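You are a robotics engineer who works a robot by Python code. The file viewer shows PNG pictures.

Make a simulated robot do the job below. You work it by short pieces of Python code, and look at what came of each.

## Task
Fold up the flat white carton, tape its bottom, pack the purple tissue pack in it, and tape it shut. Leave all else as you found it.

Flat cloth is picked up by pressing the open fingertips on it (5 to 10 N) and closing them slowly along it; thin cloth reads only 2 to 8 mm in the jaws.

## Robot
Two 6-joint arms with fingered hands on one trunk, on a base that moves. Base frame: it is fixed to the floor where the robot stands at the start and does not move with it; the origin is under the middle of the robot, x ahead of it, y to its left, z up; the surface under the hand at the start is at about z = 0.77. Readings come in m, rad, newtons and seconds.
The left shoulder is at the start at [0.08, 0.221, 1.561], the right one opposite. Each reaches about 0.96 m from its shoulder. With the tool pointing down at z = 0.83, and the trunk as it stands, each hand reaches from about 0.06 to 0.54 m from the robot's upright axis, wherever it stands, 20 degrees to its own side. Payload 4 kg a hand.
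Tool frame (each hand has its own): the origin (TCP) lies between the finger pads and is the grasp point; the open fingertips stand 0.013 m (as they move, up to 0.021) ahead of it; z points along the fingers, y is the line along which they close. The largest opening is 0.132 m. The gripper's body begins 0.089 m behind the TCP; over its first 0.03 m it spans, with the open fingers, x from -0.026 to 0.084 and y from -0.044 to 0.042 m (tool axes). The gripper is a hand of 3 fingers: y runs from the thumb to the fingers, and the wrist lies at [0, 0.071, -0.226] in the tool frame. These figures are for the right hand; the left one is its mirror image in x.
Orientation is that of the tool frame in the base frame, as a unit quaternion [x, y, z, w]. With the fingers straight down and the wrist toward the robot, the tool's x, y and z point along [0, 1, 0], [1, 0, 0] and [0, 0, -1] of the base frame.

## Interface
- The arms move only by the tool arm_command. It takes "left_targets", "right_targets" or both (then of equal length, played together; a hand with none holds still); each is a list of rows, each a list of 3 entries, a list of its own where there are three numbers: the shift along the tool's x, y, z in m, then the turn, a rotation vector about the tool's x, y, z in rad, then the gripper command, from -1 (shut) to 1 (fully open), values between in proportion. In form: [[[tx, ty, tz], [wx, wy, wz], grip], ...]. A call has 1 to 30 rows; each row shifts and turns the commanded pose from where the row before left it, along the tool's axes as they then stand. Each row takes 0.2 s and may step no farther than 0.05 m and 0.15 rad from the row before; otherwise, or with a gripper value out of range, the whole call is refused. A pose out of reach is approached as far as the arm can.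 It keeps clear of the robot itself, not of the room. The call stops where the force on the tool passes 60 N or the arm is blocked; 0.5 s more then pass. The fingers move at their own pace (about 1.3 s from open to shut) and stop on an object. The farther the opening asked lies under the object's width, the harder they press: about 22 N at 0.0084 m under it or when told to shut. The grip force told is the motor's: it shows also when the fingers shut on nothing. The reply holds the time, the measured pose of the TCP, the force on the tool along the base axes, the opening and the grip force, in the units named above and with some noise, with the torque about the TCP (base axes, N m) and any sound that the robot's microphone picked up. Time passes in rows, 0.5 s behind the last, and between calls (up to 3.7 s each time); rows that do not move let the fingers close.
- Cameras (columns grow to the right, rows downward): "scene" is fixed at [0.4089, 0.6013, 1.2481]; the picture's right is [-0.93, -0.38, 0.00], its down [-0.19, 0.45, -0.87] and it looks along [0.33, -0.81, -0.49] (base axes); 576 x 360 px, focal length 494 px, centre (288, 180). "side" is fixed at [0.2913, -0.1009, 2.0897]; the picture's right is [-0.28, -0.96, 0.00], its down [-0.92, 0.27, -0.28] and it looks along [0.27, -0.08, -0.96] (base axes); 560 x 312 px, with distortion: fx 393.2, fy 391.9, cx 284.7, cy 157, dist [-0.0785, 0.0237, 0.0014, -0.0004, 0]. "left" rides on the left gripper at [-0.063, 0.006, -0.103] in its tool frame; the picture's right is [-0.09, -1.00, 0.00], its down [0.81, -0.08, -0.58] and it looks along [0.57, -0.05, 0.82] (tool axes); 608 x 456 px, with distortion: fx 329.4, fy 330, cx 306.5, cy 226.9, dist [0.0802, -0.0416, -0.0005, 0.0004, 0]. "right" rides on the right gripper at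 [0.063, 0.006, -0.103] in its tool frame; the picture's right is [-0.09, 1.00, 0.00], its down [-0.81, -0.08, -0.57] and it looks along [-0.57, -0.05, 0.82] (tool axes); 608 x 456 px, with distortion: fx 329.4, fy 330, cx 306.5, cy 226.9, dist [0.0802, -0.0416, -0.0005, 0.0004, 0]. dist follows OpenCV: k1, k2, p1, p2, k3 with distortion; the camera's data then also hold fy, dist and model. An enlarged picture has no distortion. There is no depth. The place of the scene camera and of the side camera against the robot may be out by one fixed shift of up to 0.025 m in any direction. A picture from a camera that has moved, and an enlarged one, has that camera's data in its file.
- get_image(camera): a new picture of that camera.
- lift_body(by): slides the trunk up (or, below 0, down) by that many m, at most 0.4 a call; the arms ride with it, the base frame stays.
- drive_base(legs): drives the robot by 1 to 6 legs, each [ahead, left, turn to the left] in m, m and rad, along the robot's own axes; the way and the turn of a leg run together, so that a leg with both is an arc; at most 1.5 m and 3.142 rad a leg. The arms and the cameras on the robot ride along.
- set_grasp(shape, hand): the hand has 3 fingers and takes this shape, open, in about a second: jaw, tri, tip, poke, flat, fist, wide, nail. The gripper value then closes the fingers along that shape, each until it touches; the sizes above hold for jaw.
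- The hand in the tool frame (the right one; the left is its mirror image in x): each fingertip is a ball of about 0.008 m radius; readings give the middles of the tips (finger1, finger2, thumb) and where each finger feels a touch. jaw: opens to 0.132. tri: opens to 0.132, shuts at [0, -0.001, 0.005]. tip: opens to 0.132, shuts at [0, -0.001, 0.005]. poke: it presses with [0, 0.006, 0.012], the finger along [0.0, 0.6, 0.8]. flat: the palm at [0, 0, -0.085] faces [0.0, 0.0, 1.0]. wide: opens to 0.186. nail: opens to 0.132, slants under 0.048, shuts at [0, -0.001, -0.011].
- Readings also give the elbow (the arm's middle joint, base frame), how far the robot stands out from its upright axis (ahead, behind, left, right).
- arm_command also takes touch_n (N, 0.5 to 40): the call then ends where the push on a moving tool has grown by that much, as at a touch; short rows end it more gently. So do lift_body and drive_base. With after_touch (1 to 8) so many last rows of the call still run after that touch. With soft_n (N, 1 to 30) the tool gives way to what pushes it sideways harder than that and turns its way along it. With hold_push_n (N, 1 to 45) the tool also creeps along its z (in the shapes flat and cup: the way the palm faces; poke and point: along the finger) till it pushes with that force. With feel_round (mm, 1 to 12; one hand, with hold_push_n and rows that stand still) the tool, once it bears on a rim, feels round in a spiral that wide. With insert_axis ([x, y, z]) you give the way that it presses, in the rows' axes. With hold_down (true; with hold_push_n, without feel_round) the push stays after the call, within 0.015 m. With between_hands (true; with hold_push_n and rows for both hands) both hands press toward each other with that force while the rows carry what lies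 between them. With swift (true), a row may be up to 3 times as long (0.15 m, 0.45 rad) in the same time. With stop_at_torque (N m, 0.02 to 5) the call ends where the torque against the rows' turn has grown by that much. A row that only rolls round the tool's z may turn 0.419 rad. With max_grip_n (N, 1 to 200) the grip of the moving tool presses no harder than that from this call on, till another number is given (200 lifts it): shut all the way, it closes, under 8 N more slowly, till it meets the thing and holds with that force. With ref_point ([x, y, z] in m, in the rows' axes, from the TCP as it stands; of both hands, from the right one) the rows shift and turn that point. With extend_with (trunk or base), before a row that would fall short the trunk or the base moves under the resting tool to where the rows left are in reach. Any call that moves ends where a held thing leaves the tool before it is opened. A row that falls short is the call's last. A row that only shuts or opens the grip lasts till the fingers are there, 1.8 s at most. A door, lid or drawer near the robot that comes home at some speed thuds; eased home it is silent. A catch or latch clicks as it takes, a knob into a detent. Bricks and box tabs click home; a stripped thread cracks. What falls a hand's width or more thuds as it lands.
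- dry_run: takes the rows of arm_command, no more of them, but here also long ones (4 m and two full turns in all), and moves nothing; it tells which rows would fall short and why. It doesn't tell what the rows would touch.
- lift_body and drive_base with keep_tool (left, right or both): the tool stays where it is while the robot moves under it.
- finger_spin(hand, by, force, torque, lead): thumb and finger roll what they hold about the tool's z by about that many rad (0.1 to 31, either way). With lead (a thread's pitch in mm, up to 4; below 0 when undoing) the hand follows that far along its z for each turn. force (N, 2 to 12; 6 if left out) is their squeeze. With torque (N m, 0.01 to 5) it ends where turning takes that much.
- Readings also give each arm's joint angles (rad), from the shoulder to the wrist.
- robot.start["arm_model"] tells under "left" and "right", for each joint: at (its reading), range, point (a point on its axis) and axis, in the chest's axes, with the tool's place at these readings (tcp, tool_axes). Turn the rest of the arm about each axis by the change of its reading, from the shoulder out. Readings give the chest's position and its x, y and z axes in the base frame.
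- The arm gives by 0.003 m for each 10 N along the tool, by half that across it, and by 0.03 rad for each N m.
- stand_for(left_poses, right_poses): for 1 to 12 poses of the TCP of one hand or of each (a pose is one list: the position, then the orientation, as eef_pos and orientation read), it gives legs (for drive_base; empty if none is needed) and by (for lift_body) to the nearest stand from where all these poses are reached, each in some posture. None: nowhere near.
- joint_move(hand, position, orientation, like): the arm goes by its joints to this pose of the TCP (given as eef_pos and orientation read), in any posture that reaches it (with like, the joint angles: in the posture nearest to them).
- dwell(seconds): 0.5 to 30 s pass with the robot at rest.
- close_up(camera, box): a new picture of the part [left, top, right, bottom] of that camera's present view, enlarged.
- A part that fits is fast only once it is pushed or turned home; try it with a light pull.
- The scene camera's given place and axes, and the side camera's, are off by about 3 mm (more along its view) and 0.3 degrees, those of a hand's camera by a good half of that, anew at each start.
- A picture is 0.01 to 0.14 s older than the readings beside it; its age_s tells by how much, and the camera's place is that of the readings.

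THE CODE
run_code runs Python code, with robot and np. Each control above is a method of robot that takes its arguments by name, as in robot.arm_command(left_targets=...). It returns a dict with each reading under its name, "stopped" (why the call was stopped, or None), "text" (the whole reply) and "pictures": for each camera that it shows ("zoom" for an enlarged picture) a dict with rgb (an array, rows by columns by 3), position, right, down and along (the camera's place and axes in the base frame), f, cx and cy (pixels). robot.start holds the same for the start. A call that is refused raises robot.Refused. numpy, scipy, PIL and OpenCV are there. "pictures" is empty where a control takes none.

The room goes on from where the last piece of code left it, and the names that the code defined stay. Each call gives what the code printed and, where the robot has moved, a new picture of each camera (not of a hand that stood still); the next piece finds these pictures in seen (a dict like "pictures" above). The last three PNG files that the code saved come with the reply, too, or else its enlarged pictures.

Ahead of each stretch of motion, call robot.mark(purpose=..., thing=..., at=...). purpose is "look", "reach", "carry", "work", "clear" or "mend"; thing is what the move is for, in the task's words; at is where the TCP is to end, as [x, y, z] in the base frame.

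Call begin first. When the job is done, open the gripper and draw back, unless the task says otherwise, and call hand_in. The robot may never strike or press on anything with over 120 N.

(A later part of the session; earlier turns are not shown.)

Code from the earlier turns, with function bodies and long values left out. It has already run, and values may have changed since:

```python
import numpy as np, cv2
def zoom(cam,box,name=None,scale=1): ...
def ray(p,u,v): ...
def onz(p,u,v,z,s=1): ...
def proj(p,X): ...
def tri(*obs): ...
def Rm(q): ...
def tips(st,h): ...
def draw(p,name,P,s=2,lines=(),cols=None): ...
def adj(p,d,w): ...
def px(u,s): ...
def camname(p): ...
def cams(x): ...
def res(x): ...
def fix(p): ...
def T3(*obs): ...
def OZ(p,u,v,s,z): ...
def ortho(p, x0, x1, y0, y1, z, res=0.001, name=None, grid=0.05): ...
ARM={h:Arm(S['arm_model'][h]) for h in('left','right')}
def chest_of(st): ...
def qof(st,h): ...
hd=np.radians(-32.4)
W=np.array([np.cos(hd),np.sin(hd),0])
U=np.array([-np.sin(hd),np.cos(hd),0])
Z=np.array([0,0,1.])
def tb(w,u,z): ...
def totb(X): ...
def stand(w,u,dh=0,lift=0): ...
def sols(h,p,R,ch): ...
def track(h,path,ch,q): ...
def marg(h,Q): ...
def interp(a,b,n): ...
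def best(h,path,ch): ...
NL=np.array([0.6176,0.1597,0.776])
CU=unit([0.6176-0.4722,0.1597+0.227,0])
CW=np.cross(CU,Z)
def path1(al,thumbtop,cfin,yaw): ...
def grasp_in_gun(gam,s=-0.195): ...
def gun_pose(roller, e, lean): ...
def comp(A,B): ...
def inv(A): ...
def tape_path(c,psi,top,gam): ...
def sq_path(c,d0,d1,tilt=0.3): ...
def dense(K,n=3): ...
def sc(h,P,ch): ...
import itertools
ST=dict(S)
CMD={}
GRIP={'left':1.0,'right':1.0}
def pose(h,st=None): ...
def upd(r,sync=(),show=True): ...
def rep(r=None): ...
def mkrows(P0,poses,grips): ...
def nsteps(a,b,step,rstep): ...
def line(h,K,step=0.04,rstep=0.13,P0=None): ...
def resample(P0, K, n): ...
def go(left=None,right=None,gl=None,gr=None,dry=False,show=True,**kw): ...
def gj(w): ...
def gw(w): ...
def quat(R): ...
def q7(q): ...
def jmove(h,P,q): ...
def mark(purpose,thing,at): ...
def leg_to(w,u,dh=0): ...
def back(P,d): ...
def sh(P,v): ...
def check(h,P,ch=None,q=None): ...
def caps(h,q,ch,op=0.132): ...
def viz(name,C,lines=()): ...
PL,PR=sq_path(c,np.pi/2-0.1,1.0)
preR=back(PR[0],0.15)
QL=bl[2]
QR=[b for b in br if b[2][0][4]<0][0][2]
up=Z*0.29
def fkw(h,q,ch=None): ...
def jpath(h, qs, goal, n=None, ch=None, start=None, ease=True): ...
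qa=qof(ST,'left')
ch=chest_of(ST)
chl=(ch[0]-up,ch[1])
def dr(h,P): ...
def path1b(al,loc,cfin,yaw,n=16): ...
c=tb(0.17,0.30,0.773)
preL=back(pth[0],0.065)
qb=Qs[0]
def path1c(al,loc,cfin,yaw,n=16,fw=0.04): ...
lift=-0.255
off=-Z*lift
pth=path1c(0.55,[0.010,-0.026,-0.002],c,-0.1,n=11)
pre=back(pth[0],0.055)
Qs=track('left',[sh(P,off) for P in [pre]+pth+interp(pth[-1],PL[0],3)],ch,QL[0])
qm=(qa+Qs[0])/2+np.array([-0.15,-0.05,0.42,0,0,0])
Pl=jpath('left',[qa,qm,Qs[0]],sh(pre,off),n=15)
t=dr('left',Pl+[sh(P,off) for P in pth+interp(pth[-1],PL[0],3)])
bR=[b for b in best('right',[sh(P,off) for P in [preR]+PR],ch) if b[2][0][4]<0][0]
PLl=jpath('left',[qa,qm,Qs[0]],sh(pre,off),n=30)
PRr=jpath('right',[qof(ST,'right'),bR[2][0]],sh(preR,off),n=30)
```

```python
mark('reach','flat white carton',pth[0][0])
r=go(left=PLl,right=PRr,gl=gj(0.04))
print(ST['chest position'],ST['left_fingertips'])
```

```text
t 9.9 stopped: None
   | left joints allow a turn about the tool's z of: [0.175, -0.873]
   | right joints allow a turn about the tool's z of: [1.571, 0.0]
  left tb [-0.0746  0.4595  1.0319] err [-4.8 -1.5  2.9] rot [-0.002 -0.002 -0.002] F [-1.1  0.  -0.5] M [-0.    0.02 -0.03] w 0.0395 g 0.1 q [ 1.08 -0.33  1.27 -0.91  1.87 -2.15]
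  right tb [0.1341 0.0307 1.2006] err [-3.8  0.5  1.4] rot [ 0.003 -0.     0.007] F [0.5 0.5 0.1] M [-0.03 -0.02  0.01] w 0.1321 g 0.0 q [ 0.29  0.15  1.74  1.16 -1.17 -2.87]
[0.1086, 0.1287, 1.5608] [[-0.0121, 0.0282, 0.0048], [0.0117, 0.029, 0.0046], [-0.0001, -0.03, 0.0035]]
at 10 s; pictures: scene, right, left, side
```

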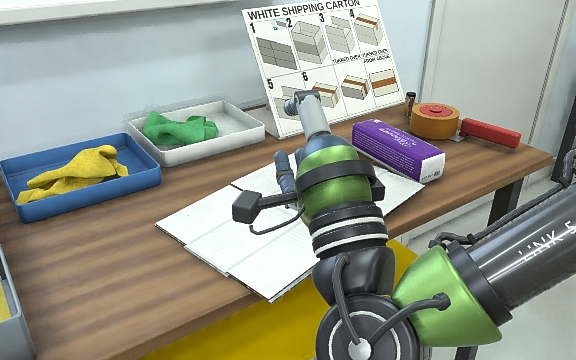

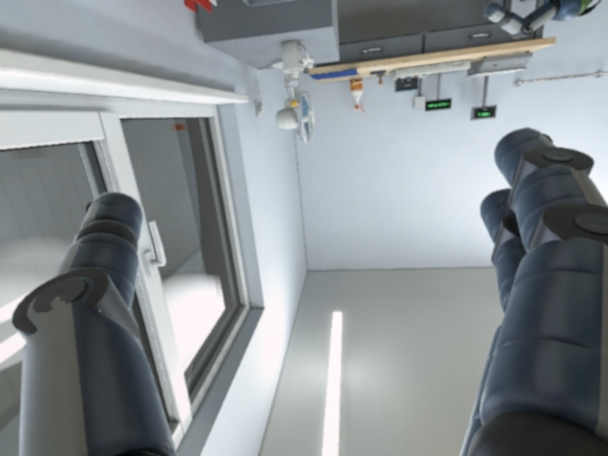

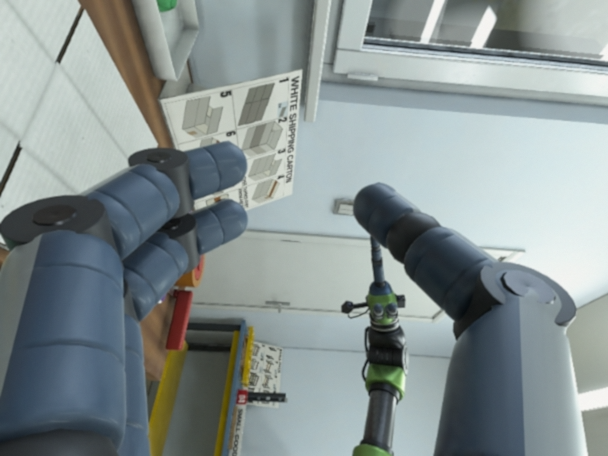

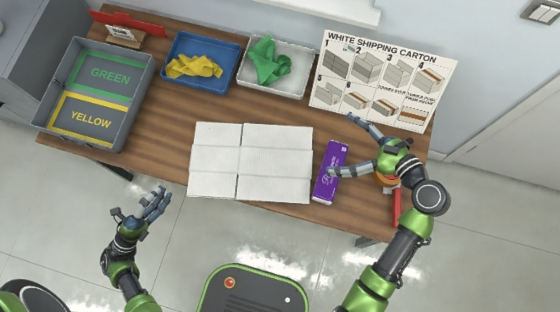

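```python
r=upd(robot.lift_body(by=-0.257),sync=('left','right'))
print(ST['chest position'],totb(tips(ST,'left')))
```

```text
t 13.6 stopped: None
  left tb [-0.0763  0.4596  0.7747] err [0. 0. 0.] rot [0. 0. 0.] F [ 0.1 -0.5  0.1] M [-0.02 -0.01 -0.01] w 0.0395 g 0.0 q [ 1.09 -0.32  1.25 -0.92  1.88 -2.16]
  right tb [0.1333 0.0298 0.9429] err [0. 0. 0.] rot [0. 0. 0.] F [ 0.4  0.4 -0.4] M [-0.02  0.02  0.  ] w 0.1321 g 0.1 q [ 0.29  0.14  1.74  1.17 -1.17 -2.88]
[0.1094, 0.1298, 1.3071] [[-0.0676  0.4693  0.7465]
 [-0.076   0.447   0.7457]
 [-0.073   0.4585  0.8047]]
at 14 s; pictures: scene, right, left, side
```

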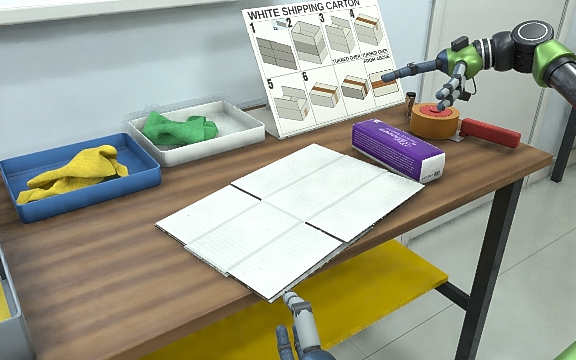

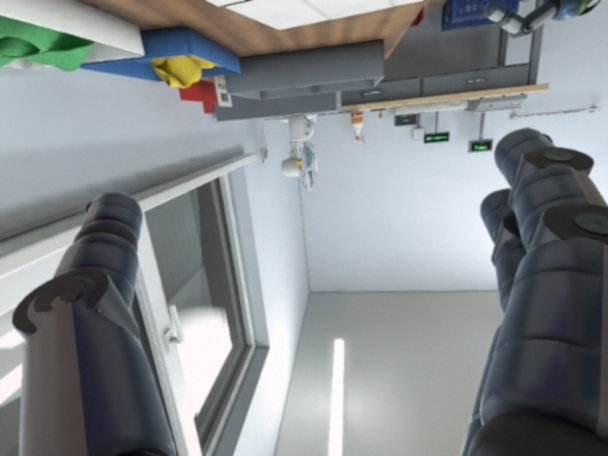

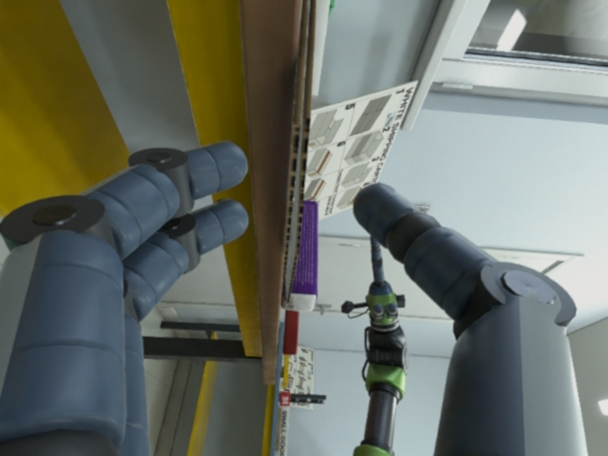

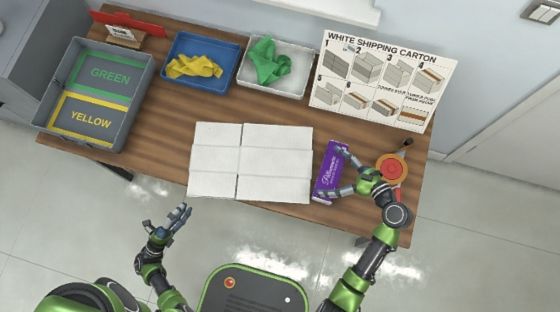

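```python
zl=zoom('left',[200,0,440,260])
Ln=[[NL+Z*0.002-CU*s+Z*0.035*min(s,0.17) for s in np.linspace(0,0.41,9)],[NL-Z*0.006-CU*s for s in np.linspace(0,0.25,6)],[tb(0.002,u,0.769) for u in np.linspace(0.1,0.55,9)],[tb(0.002,u,0.745) for u in np.linspace(0.1,0.55,9)]]
draw(zl,'a.png',list(tips(ST,'left')),2,Ln)
zs2=zoom('scene',[220,260,360,360]);draw(fix(zs2),'b.png',list(tips(ST,'left'))+[NL+Z*0.002],2,Ln)
```

```text
at 14 s; pictures: a.png, b.png
```

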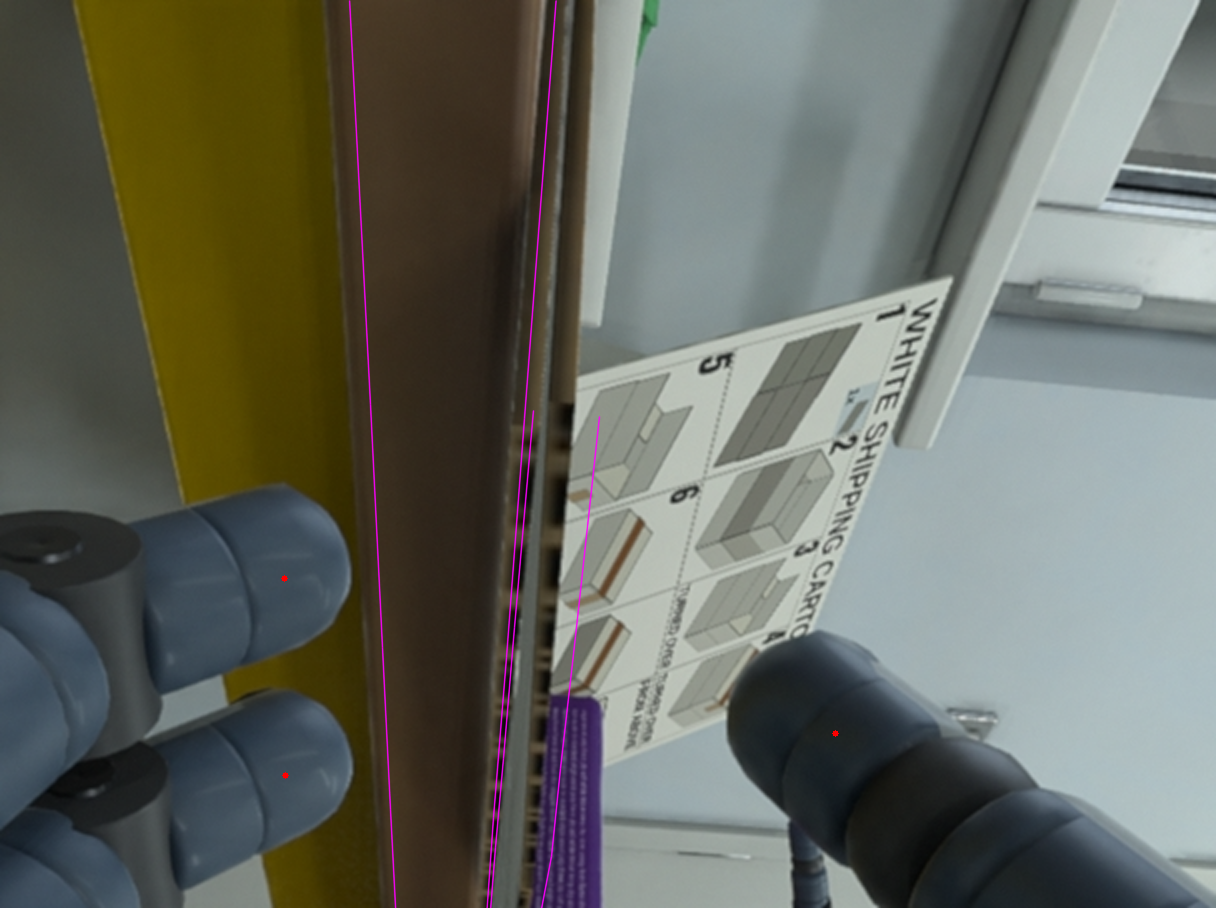

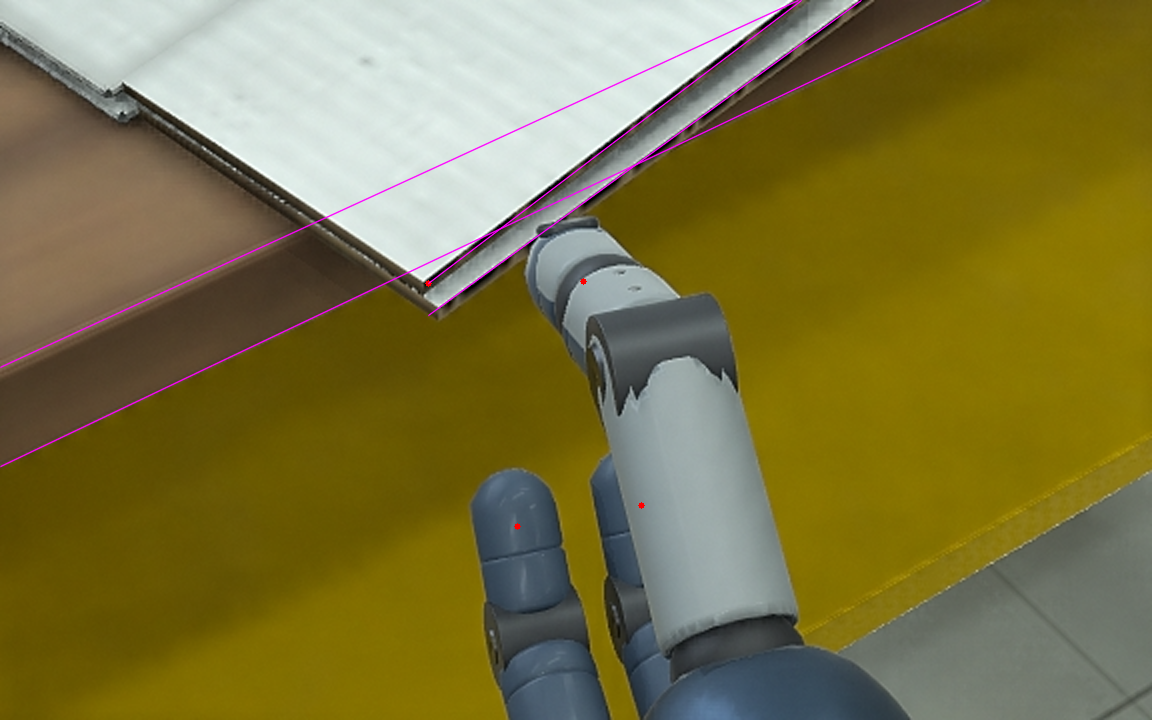

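```python
TZ=0.768
Rp=pth[0][1];Pp=(tb(-0.018,0.447,0.7725),Rp)
mark('reach','flat white carton',Pp[0])
P=line('left',[Pp],step=0.02)
r=go(left=P+[Pp],gl=[gj(0.035)]*len(P)+[-1])
print(totb(tips(ST,'left')))
```

```text
t 16.7 stopped: None
   | left_touch: [[-0.0116, 0.0043, 0.0006], [0.0113, 0.0038, 0.0047], [0.0003, -0.0041, 0.003]]
   | left joints allow a turn about the tool's z of: [0.873, -0.698]
  left tb [-0.0172  0.4461  0.7735] err [ 0.8 -0.9  1. ] rot [ 0.002 -0.005  0.006] F [-2.5  0.4  6.1] M [ 0.12  0.   -0.06] w 0.0102 g 22.3 q [ 0.78 -0.27  1.21 -0.76  1.68 -2.33]
  right tb [0.1333 0.0299 0.9438] err [-0.1  0.1  0.9] rot [0. 0. 0.] F [0.  0.5 0.9] M [-0.03 -0.01 -0.02] w 0.1321 g 0.1 q [ 0.29  0.15  1.74  1.17 -1.17 -2.88]
[[-0.0118  0.4574  0.7625]
 [-0.0168  0.4339  0.7648]
 [-0.0141  0.4448  0.7838]]
at 17 s; pictures: scene, left, side
```

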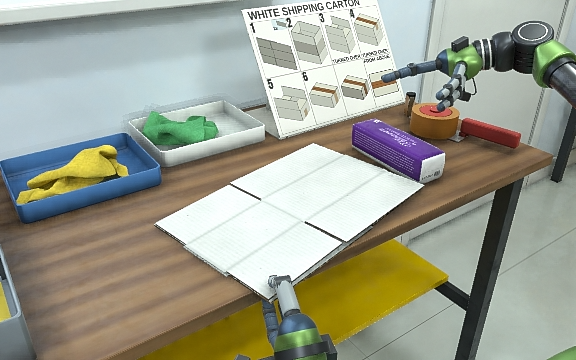

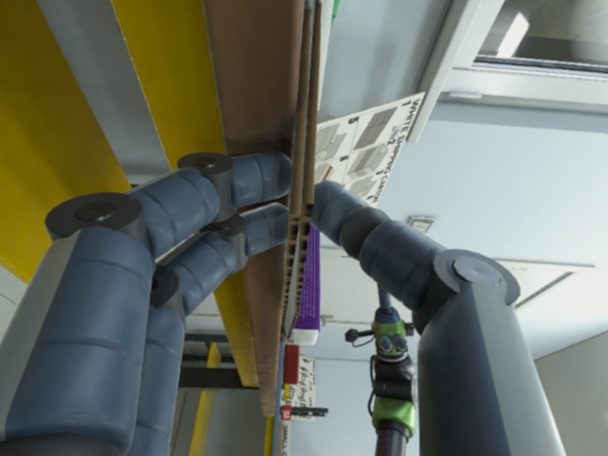

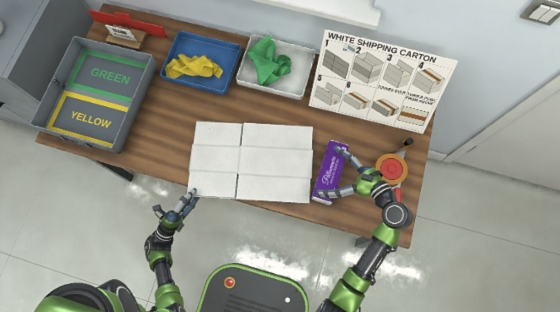

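```python
Rc0=np.array([CW,CU,Z]).T;far0=NL+CW*0.267-CU*0.207;far0[2]=0.7725
HinC=comp(inv((far0,Rc0)),CMD['left']);print(HinC[0])
cfin=tb(0.17,0.30,TZ+0.002)
def carton_t(t,yaw=-0.1,fw=0.04):
    s=np.clip((t-0.35)/0.65,0,1);s=s*s*(3-2*s);k=np.clip((t-0.05)/0.25,0,1);k=k*k*(3-2*k)
    Rn=Rz(s*(hd+yaw-np.arctan2(CW[1],CW[0])))@Rc0@rv([0,t*np.pi/2,0]);f=far0+W*fw*k
    return f+(cfin-f)*s,Rn
ts=np.r_[0.025,0.06,np.linspace(0.1,1,20)]
PP=[comp(carton_t(t),HinC) for t in ts]
PP[0]=sh(PP[0],-W*0.002);PP[1]=sh(PP[1],-W*0.002)
check('left',PP);print(dr('left',PP))
mark('work','flat white carton',PP[-1][0])
r=go(left=PP[:10])
```

```text
[-0.256   0.1855  0.    ]
left margins [1.08 0.74 0.39 0.45 0.31 0.74] maxstep 0.23 end [ 0.42  0.65  1.6  -2.41  1.7   0.  ]
left hand would fall short: row 4, 5, 6, 7, 8, 9, 10, 11, 12, 13, 14, 15, 16, 17, 18, 19, 20, 21, 22 (row 4: the arm would meet the robot's body; short by 0.007 m and 0.017 rad; another posture of the arm reaches the last pose; with extend_with the robot looks for a place from which the rows are in reach)
t 18.0 stopped: None
   | left_touch: [[-0.0125, 0.0053, 0.0009], [0.0123, 0.0051, 0.0055], [0.0005, -0.0028, 0.0029]]
   | left hand out of reach, approached as far as the arm can: row 4 (row 4: the arm would meet the robot's body; short by 0.008 m and 0.035 rad)
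   | left joints allow a turn about the tool's z of: [1.396, 0.0]
  left tb [-0.001   0.4472  0.8244] err [ -74.2  -13.7 -108.6] rot [ 0.098 -0.463  0.016] F [ 0.6 -0.6 -0.4] M [ 0.13  0.01 -0.05] w 0.0094 g 21.9 q [ 0.75 -0.41  1.63 -0.87  1.31 -2.05]
  right tb [0.1334 0.03   0.9439] err [0.1 0.3 1. ] rot [0. 0. 0.] F [-0.2 -0.6  0.4] M [ 0.02  0.   -0.05] w 0.1321 g 0.1 q [ 0.29  0.14  1.74  1.17 -1.17 -2.88]
at 18 s; pictures: scene, left, side
```

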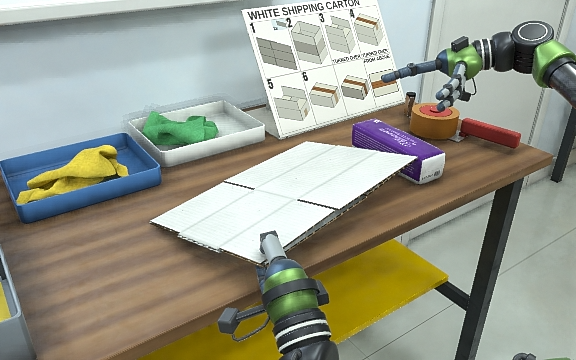

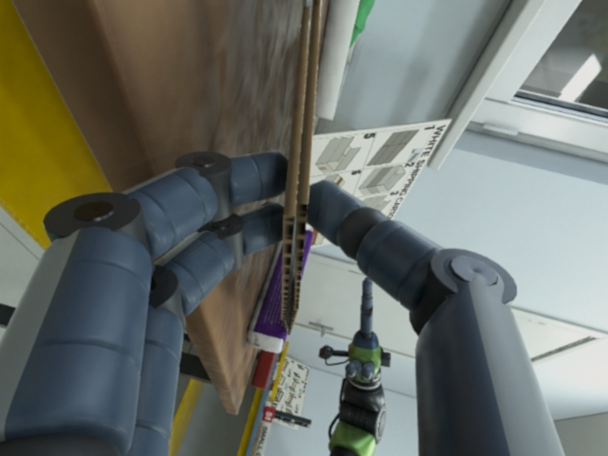

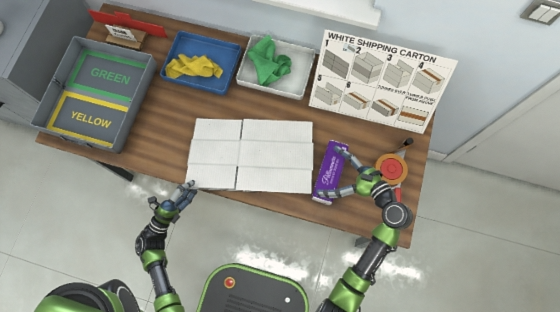

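```python
_go=go
def go(left=None,right=None,gl=None,gr=None,dry=False,show=True,force=False,**kw):
    if not dry and not force:
        args={}
        n=max(len(P) for P in (left,right) if P is not None)
        for h,P in(('left',left),('right',right)):
            if P is not None: args[h+'_targets']=mkrows(CMD[h],list(P)+[P[-1]]*(n-len(P)),[GRIP[h]]*n)
        t=robot.dry_run(**args)['text']
        if 'every row is in reach' not in t: raise RuntimeError('not run: '+t)
    r=_go(left,right,gl,gr,dry,show,**kw)
    if not dry and 'out of reach' in r['text']:
        for h in ARM: CMD[h]=pose(h)
    return r
def sync(*hs):
    for h in hs or ARM: CMD[h]=pose(h)
sync('left')
Cnow=comp(CMD['left'],inv(HinC));print(totb(Cnow[0]),lg(Rc0.T@Cnow[1]))
t0=lg(Rc0.T@Cnow[1])[1]/(np.pi/2)
def carton2(t,fw,du,yaw=-0.1,t1=0.45):
    s=np.clip((t-t1)/(1-t1),0,1);s=s*s*(3-2*s);k=np.sin(np.clip((t-t0)/0.16,0,1)*np.pi/2)
    Rn=Rz(s*(hd+yaw-np.arctan2(CW[1],CW[0])))@Rc0@rv([0,t*np.pi/2,0]);f=Cnow[0]*(1-k)+(far0+W*fw+U*du)*k
    return f+(cfin-f)*s,Rn
for fw,du in[(0.05,0),(0.05,-0.02),(0.06,-0.015)]:
    PP=[comp(carton2(t,fw,du),HinC) for t in np.r_[t0+0.015,np.linspace(t0+0.04,1,20)]]
    Q=check('left',PP);E=np.array([ARM['left'].fk(q)[2][2] for q in Q]);print((E[:,0]+0.9*(E[:,1]-0.15))[:9].round(3));print(fw,du,dr('left',PP)[:120])
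```

```text
[0.2829 0.3183 0.7716] [0.0035 0.2049 0.0048]
left margins [1.14 0.76 0.41 0.45 0.31 0.98] maxstep 0.23 end [ 0.42  0.65  1.6  -2.41  1.7   0.  ]
[-0.008 -0.007 -0.002  0.006  0.013  0.025  0.043  0.068  0.097]
0.05 0 every row is in reach
left margins [1.16 0.75 0.39 0.45 0.31 0.97] maxstep 0.25 end [ 0.42  0.65  1.6  -2.41  1.7   0.  ]
[-0.01  -0.012 -0.011 -0.006  0.001  0.013  0.031  0.056  0.085]
0.05 -0.02 left hand would fall short: row 2, 3, 4, 5, 6, 7, 8, 9, 10, 11, 12, 13, 14, 15, 16, 17, 18, 19, 20, 21 (row 2: the arm w
left margins [1.16 0.76 0.42 0.45 0.31 0.97] maxstep 0.24 end [ 0.42  0.65  1.6  -2.41  1.7   0.  ]
[-0.008 -0.007 -0.001  0.008  0.016  0.028  0.046  0.071  0.1  ]
0.06 -0.015 every row is in reach
at 18 s; pictures: scene, side
```

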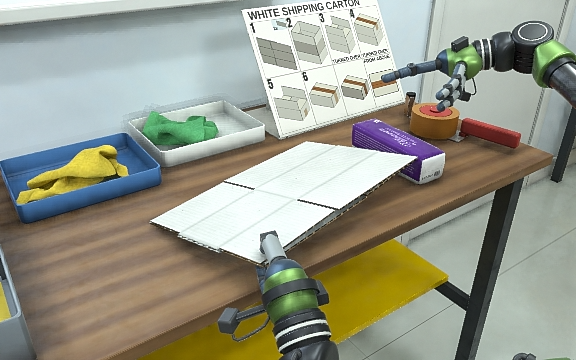

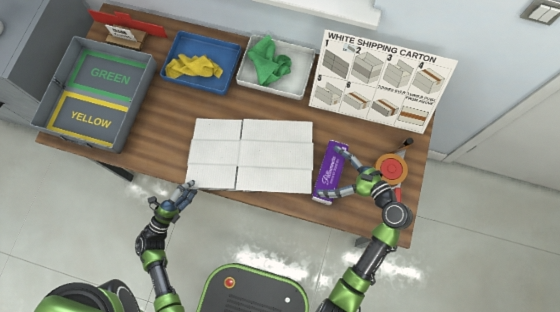

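```python
tt=np.r_[t0+0.015,np.linspace(t0+0.04,1,20)]
PP=[comp(carton2(t,0.05,0),HinC) for t in tt]
mark('work','flat white carton',PP[-1][0])
r=go(left=PP[:13])
def cpts(C): return [[C[0]+C[1]@np.array(x) for x in [(0,0.207,0),(-0.267,0.207,0),(-0.267,-0.207,0),(0,-0.207,0),(0,0.207,0)]]]
```

```text
t 21.7 stopped: None
   | left_touch: [[-0.0126, 0.0063, 0.0001], [0.011, 0.0038, 0.0043], [0.0015, -0.0024, 0.0047]]
   | left joints allow a turn about the tool's z of: [1.571, -0.698]
  left tb [0.1193 0.4848 0.9907] err [-2.1  3.2  0.5] rot [ 0.    -0.006  0.004] F [-0.   0.9  0.5] M [ 0.06 -0.01  0.04] w 0.0082 g 15.7 q [ 0.56  0.1   2.14 -2.22  1.19 -0.23]
  right tb [0.1334 0.0305 0.9438] err [0.1 0.8 0.9] rot [0. 0. 0.] F [-0.8 -0.2  0.9] M [ 0.02 -0.02  0.  ] w 0.1321 g 0.1 q [ 0.29  0.14  1.74  1.17 -1.17 -2.88]
at 22 s; pictures: scene, left, side
```

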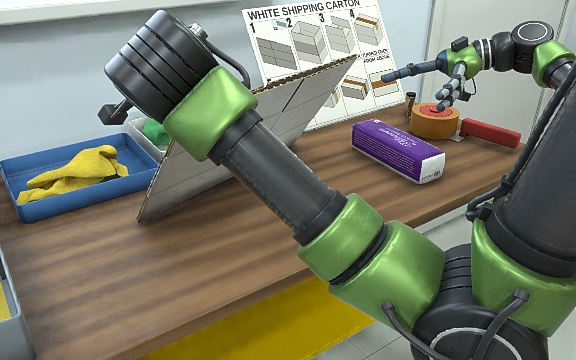

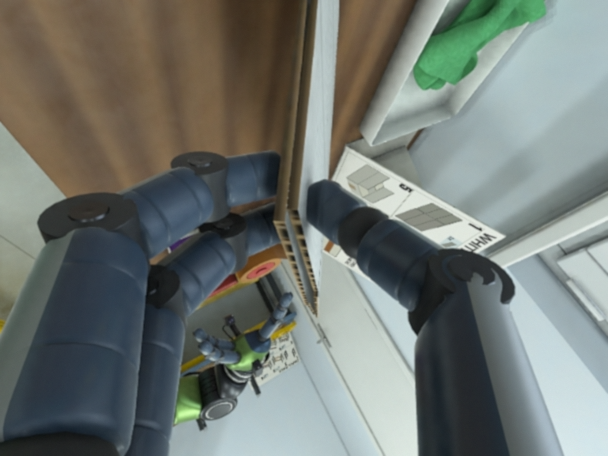

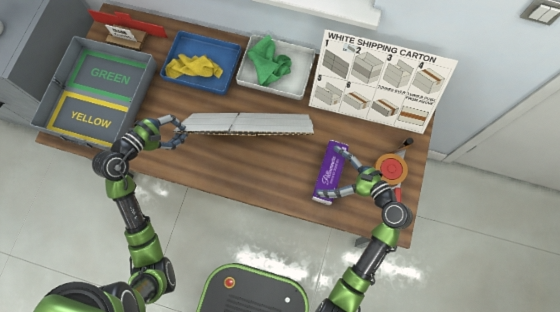

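```python
Cn=comp(CMD['left'],inv(HinC))
a1=zoom('side',[165,85,335,165]);a2=zoom('scene',[120,40,380,230]);a3=zoom('left',[200,120,400,340])
draw(fix(a1),'a.png',[],2,cpts(Cn));draw(fix(a2),'b.png',[],2,cpts(Cn));draw(a3,'c.png',[],1.6,cpts(Cn))
print(ST['left_fingertips'])
```

```text
[[-0.012, 0.0115, 0.0017], [0.0123, 0.0089, 0.0046], [-0.0003, -0.0091, 0.0028]]
at 22 s; pictures: a.png, b.png, c.png
```

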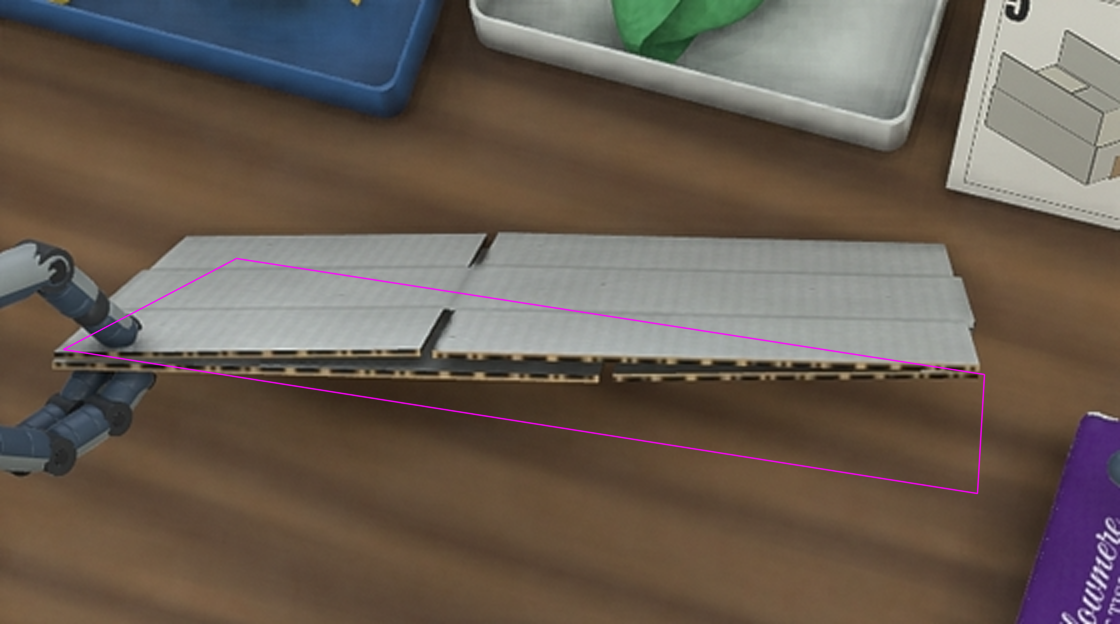

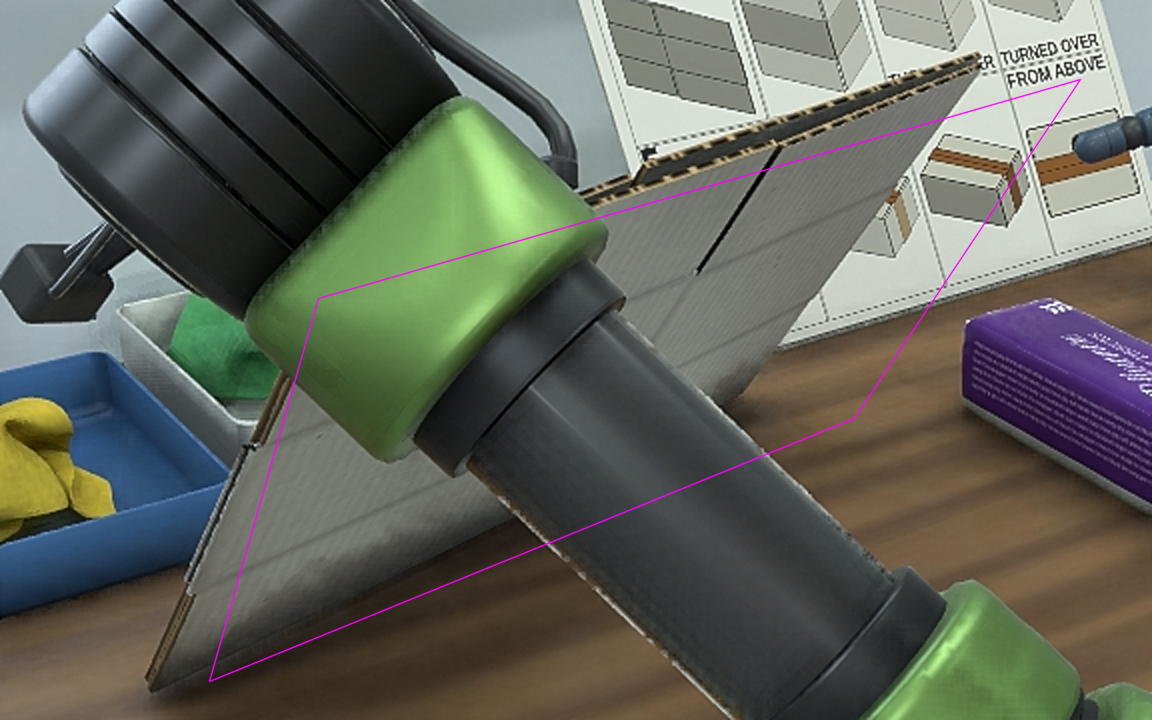

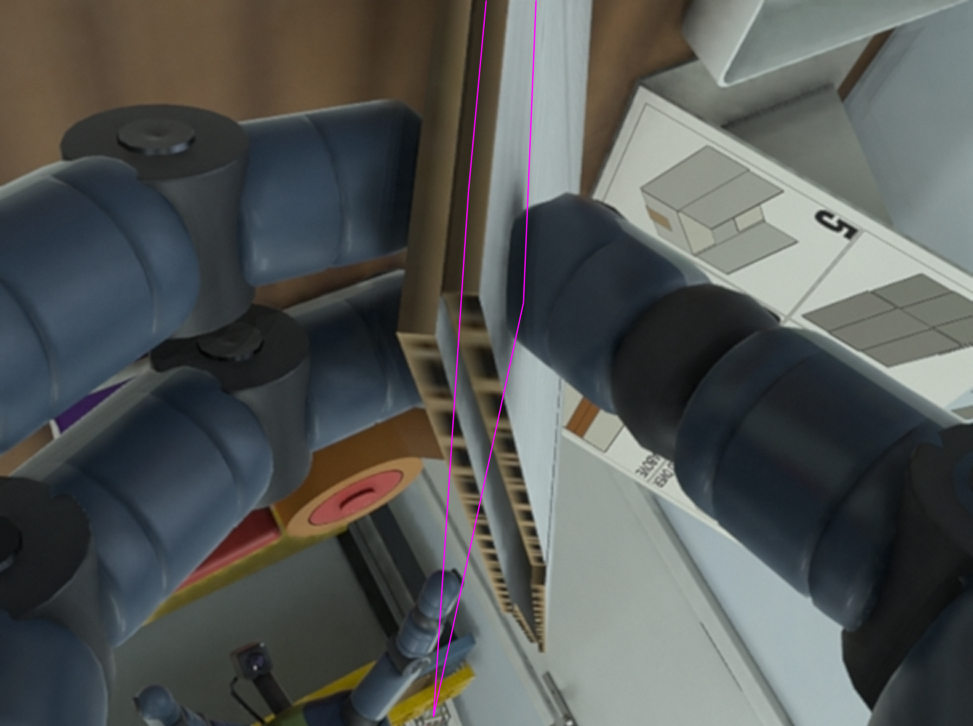

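```python
tcur=tt[12];C0_=carton2(tcur,0.05,0);yaw0=np.arctan2(-C0_[1][0,1],C0_[1][1,1])-hd;print(tcur,yaw0,totb(C0_[0]))
cfin=tb(0.185,0.31,TZ+0.003)
def carton3(k):
    t=tcur+(1-tcur)*min(1,k/0.75);s=k*k*(3-2*k)
    return C0_[0]+(cfin-C0_[0])*s,Rz(hd+yaw0+(-0.2-yaw0)*s)@rv([0,t*np.pi/2,0])
PP=[comp(carton3(k),HinC) for k in np.linspace(0,1,15)[1:]]
check('left',PP)
mark('work','flat white carton',PP[-1][0])
r=go(left=PP)
Cn=comp(CMD['left'],inv(HinC))
a1=zoom('side',[165,105,335,200]);a2=zoom('scene',[120,40,400,290])
draw(fix(a1),'a.png',[],2,cpts(Cn));draw(fix(a2),'b.png',[],2,cpts(Cn))
```

```text
0.6507082621088831 0.1133783571830162 [0.275  0.3124 0.7717]
left margins [1.34 1.32 0.48 0.47 0.33 2.84] maxstep 0.09 end [ 0.41  0.76  1.39 -2.37  1.68 -0.12]
t 25.5 stopped: None
   | left_touch: [[-0.0127, 0.0094, 0.0004], [0.0111, 0.0037, 0.004], [-0.0001, -0.0033, 0.0055]]
   | left joints allow a turn about the tool's z of: [1.047, -0.698]
  left tb [0.2192 0.4938 1.0259] err [-2.6  2.  -1.1] rot [-0.002 -0.006  0.006] F [0.  0.1 0.4] M [ 0.   -0.15  0.07] w 0.0079 g 15.4 q [ 0.42  0.74  1.43 -2.36  1.69 -0.11]
  right tb [0.1342 0.0304 0.9433] err [0.9 0.7 0.4] rot [0. 0. 0.] F [ 0.5  0.8 -0.4] M [ 0.04 -0.04 -0.01] w 0.1321 g 0.1 q [ 0.29  0.14  1.74  1.17 -1.17 -2.88]
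at 25 s; pictures: scene, left, side, a.png, b.png
```

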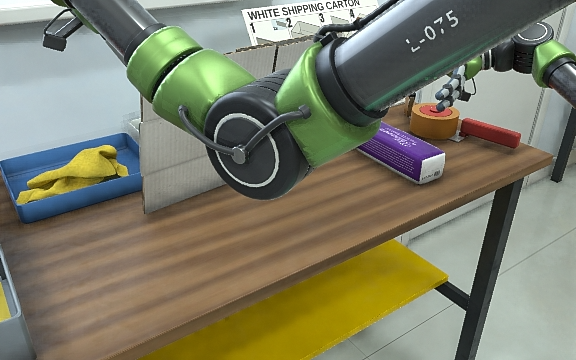

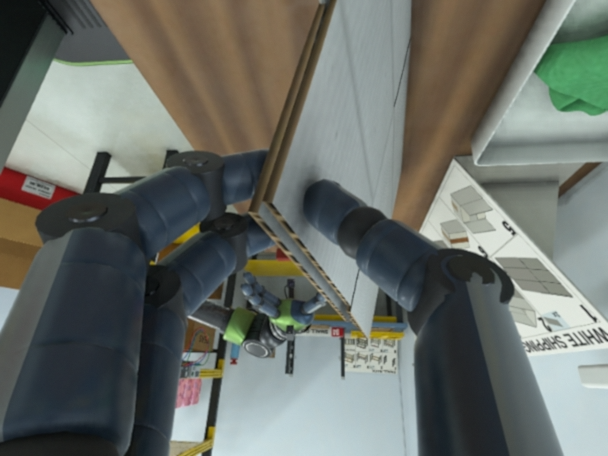

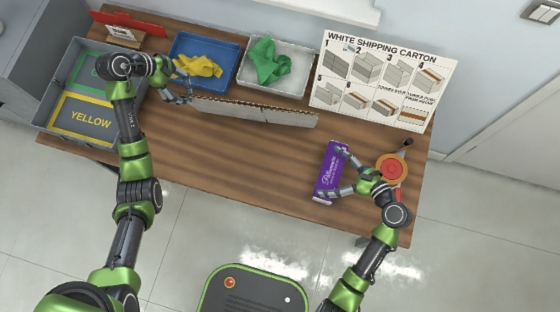

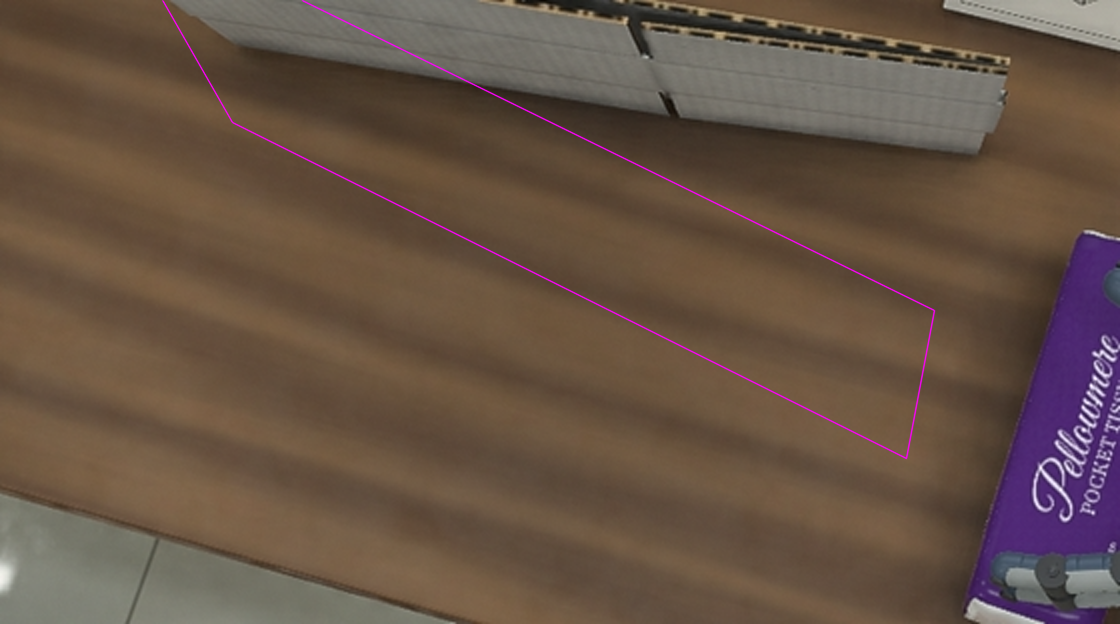

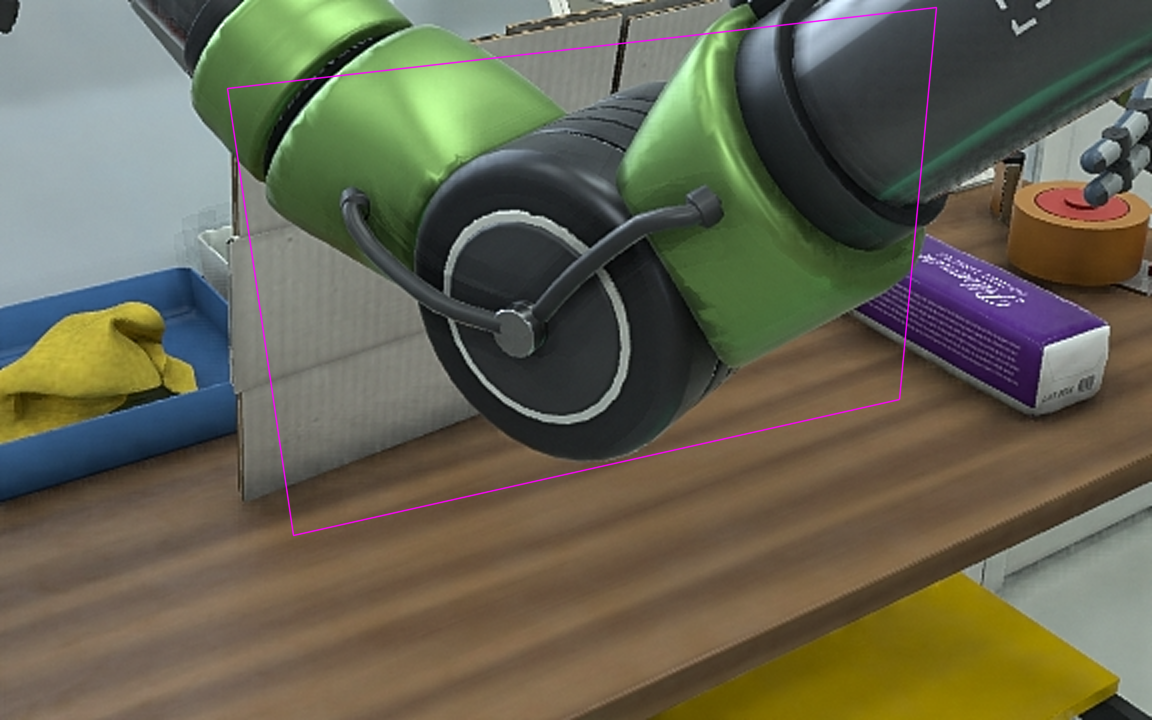

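```python
a1=zoom('side',[170,70,330,160],'a.png',2);a2=zoom('scene',[200,10,380,120],'b.png',2);a3=zoom('right',[130,0,500,280],'c.png',1.6)
```

```text
at 25 s; pictures: a.png, b.png, c.png
```

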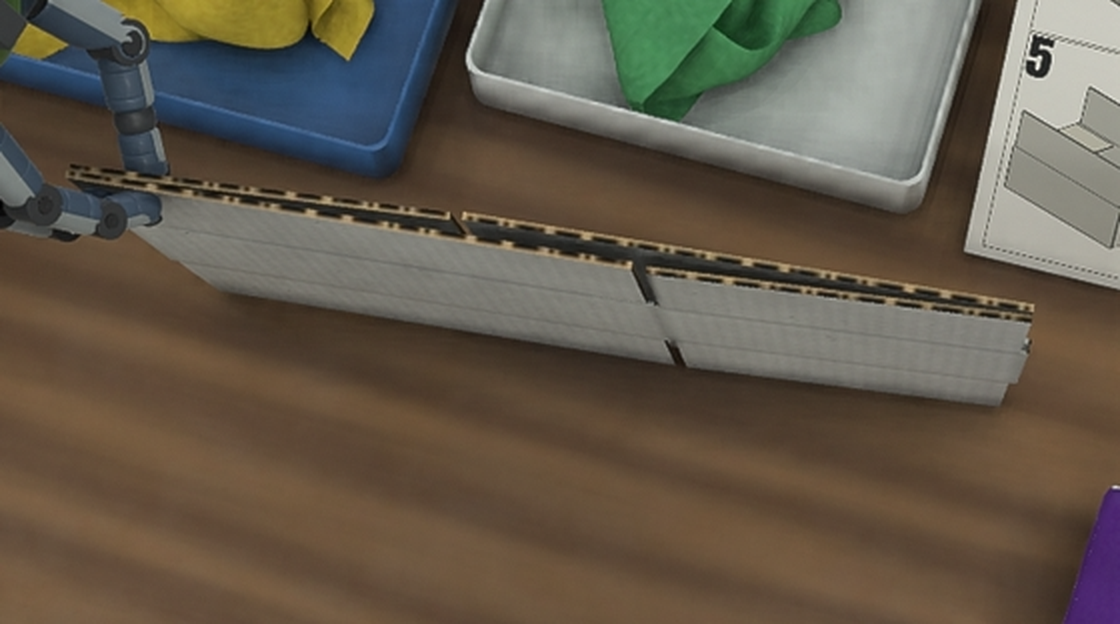

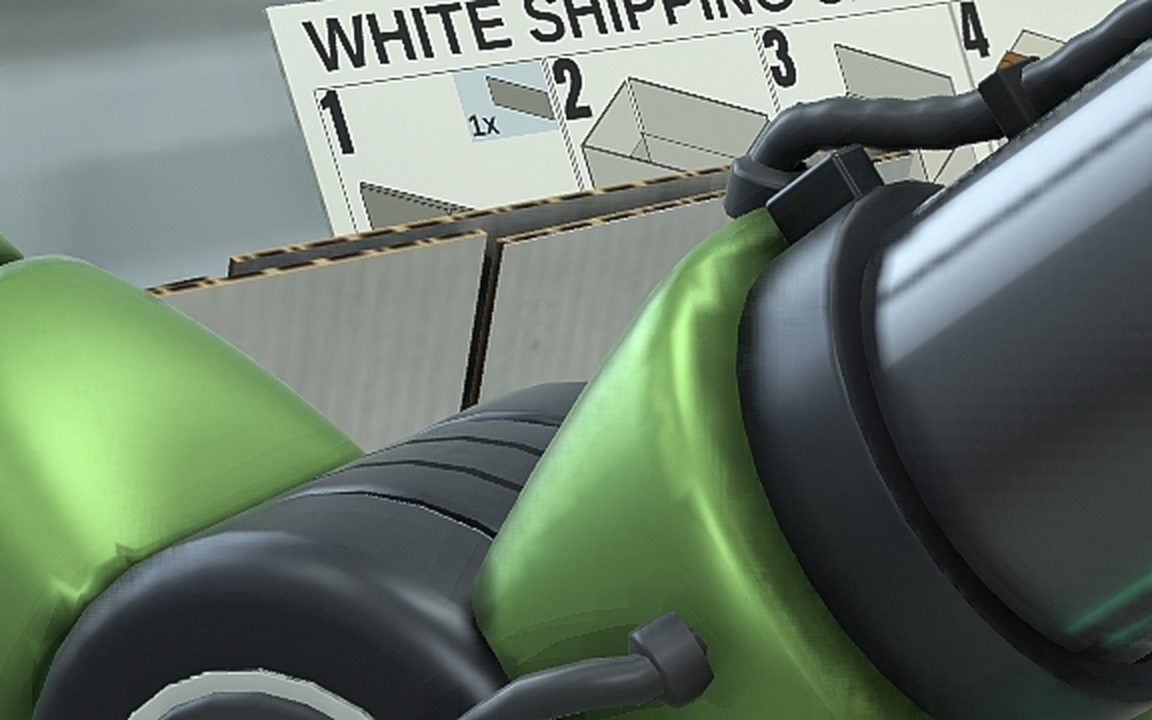

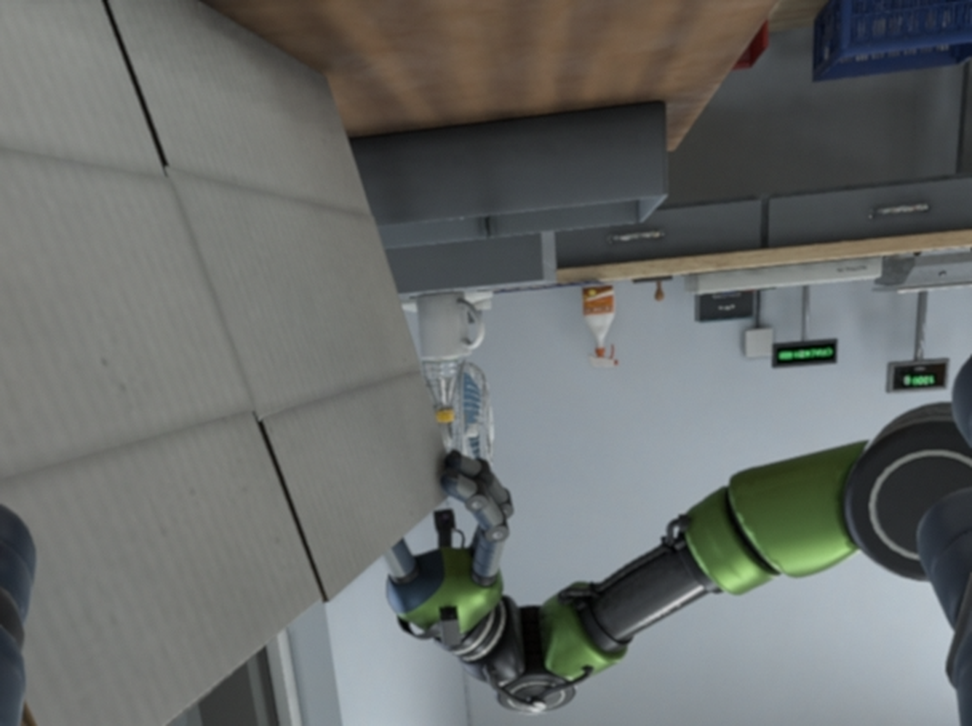

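```python
X,e=T3((a1,634,266,2),(a2,487,232,2),(a3,327,599,1.6));print('near slot top',totb(X),e)
zt=X[2]
for n_,(u,v,z) in dict(topR=(1033,313,zt-0.002),botR=(1001,405,TZ),topL=(68,173,zt+0.002),botL=(226,293,TZ)).items(): print(n_,totb(OZ(a1,u,v,2,z)))
print('botL',totb(T3((a1,226,293,2),(a3,326,74,1.6))[0]))
ch=chest_of(ST)
def Vpose(edge,b,tilt=0.3,depth=0.085):
    # b: horizontal direction from the hand into the carton; fingers on the robot's side
    z=b*np.cos(tilt)-Z*np.sin(tilt);n=np.cross(Z,b);n=n if n@W<0 else -n
    return edge+z*depth,zy(z,n)
for yaw in(0.14,0,-0.2):
    b=Rz(hd+yaw)@[0,1,0];V=Vpose(tb(0.29,0.11,0.925),b,depth=0.07)
    print(yaw,sols('right',*back(V,0.1),ch),sols('right',*V,ch))
```

```text
near slot top [0.2348 0.2722 1.0356] [0.002  0.0024 0.0038]
topR [0.2632 0.1044 1.0336]
botR [0.3216 0.1137 0.768 ]
topL [0.211  0.5152 1.0376]
botL [0.2704 0.5232 0.768 ]
botL [0.2676 0.5227 0.7701]
0.14 [array([ 0.1396,  0.7862,  0.6923,  1.3617, -1.1243,  2.9526]), array([ 0.1396,  0.7867,  0.6917, -1.7799,  1.1243, -0.1891])] [array([-0.0115,  0.7149,  0.7361,  1.3759, -0.9716,  2.9563]), array([-0.0115,  0.7153,  0.7355, -1.7657,  0.9715, -0.1855])]
0 [array([ 0.1355,  0.6267,  0.9794,  1.2783, -1.016 ,  3.134 ]), array([ 0.1355,  0.6269,  0.9791, -1.8634,  1.016 , -0.0075])] [array([-0.0261,  0.6181,  0.9079,  1.3032, -0.8385,  3.0939]), array([-0.0261,  0.6184,  0.9075, -1.8384,  0.8384, -0.0476])]
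-0.2 [array([ 0.1131,  0.4609,  1.2544,  1.1223, -0.8479, -2.9229]), array([ 0.1132,  0.4611,  1.2543, -2.0195,  0.8481,  0.2189])] [array([-0.0576,  0.5156,  1.0805,  1.1467, -0.6435, -2.9756]), array([-0.0576,  0.5158,  1.0804, -1.9951,  0.6434,  0.1662])]
at 25 s; pictures: none, as the robot has not moved
```

```python
def roll(P,a): return P[0],P[1]@Rz(a)
q=qof(ST,'right')
for yaw,tilt,ro in itertools.product((-0.15,-0.3),(0.15,0.3,0.45),(0,0.15)):
    b=Rz(hd+yaw)@[0,1,0];V=roll(Vpose(tb(0.279,0.155,0.915),b,tilt,0.0),ro)
    Q=track('right',[back(V,0.09),V],ch,q);print(yaw,tilt,ro,Q.round(2).tolist() if Q is not None else None)
```

```text
-0.15 0.15 0 [[0.17, 0.44, 1.17, 1.39, -0.9, -3.09], [0.0, 0.47, 1.09, 1.41, -0.73, -3.12]]
-0.15 0.15 0.15 [[0.16, 0.45, 1.2, 1.25, -0.92, -2.86], [-0.0, 0.47, 1.12, 1.23, -0.75, -2.86]]
-0.15 0.3 0 [[0.15, 0.44, 1.3, 1.14, -0.94, -2.93], [-0.01, 0.46, 1.2, 1.13, -0.76, -2.95]]
-0.15 0.3 0.15 [[0.14, 0.45, 1.32, 1.01, -0.97, -2.72], [-0.02, 0.47, 1.22, 0.97, -0.8, -2.7]]
-0.15 0.45 0 [[0.11, 0.46, 1.4, 0.92, -1.0, -2.81], [-0.03, 0.47, 1.27, 0.89, -0.81, -2.81]]
-0.15 0.45 0.15 [[0.11, 0.47, 1.42, 0.8, -1.05, -2.61], [-0.04, 0.48, 1.29, 0.75, -0.87, -2.59]]
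-0.3 0.15 0 [[0.14, 0.31, 1.38, 1.27, -0.74, -2.94], [-0.03, 0.37, 1.24, 1.28, -0.56, -2.97]]
-0.3 0.15 0.15 [[0.14, 0.31, 1.4, 1.11, -0.78, -2.69], [-0.03, 0.37, 1.27, 1.07, -0.6, -2.66]]
-0.3 0.3 0 [[0.12, 0.32, 1.49, 0.99, -0.81, -2.75], [-0.05, 0.38, 1.33, 0.95, -0.62, -2.74]]
-0.3 0.3 0.15 [[0.11, 0.33, 1.51, 0.85, -0.87, -2.52], [-0.05, 0.38, 1.35, 0.78, -0.68, -2.48]]
-0.3 0.45 0 [[0.08, 0.35, 1.58, 0.75, -0.92, -2.61], [-0.07, 0.39, 1.39, 0.68, -0.72, -2.58]]
-0.3 0.45 0.15 [[0.08, 0.36, 1.59, 0.63, -0.99, -2.42], [-0.08, 0.4, 1.41, 0.55, -0.79, -2.36]]
at 25 s; pictures: none, as the robot has not moved
```

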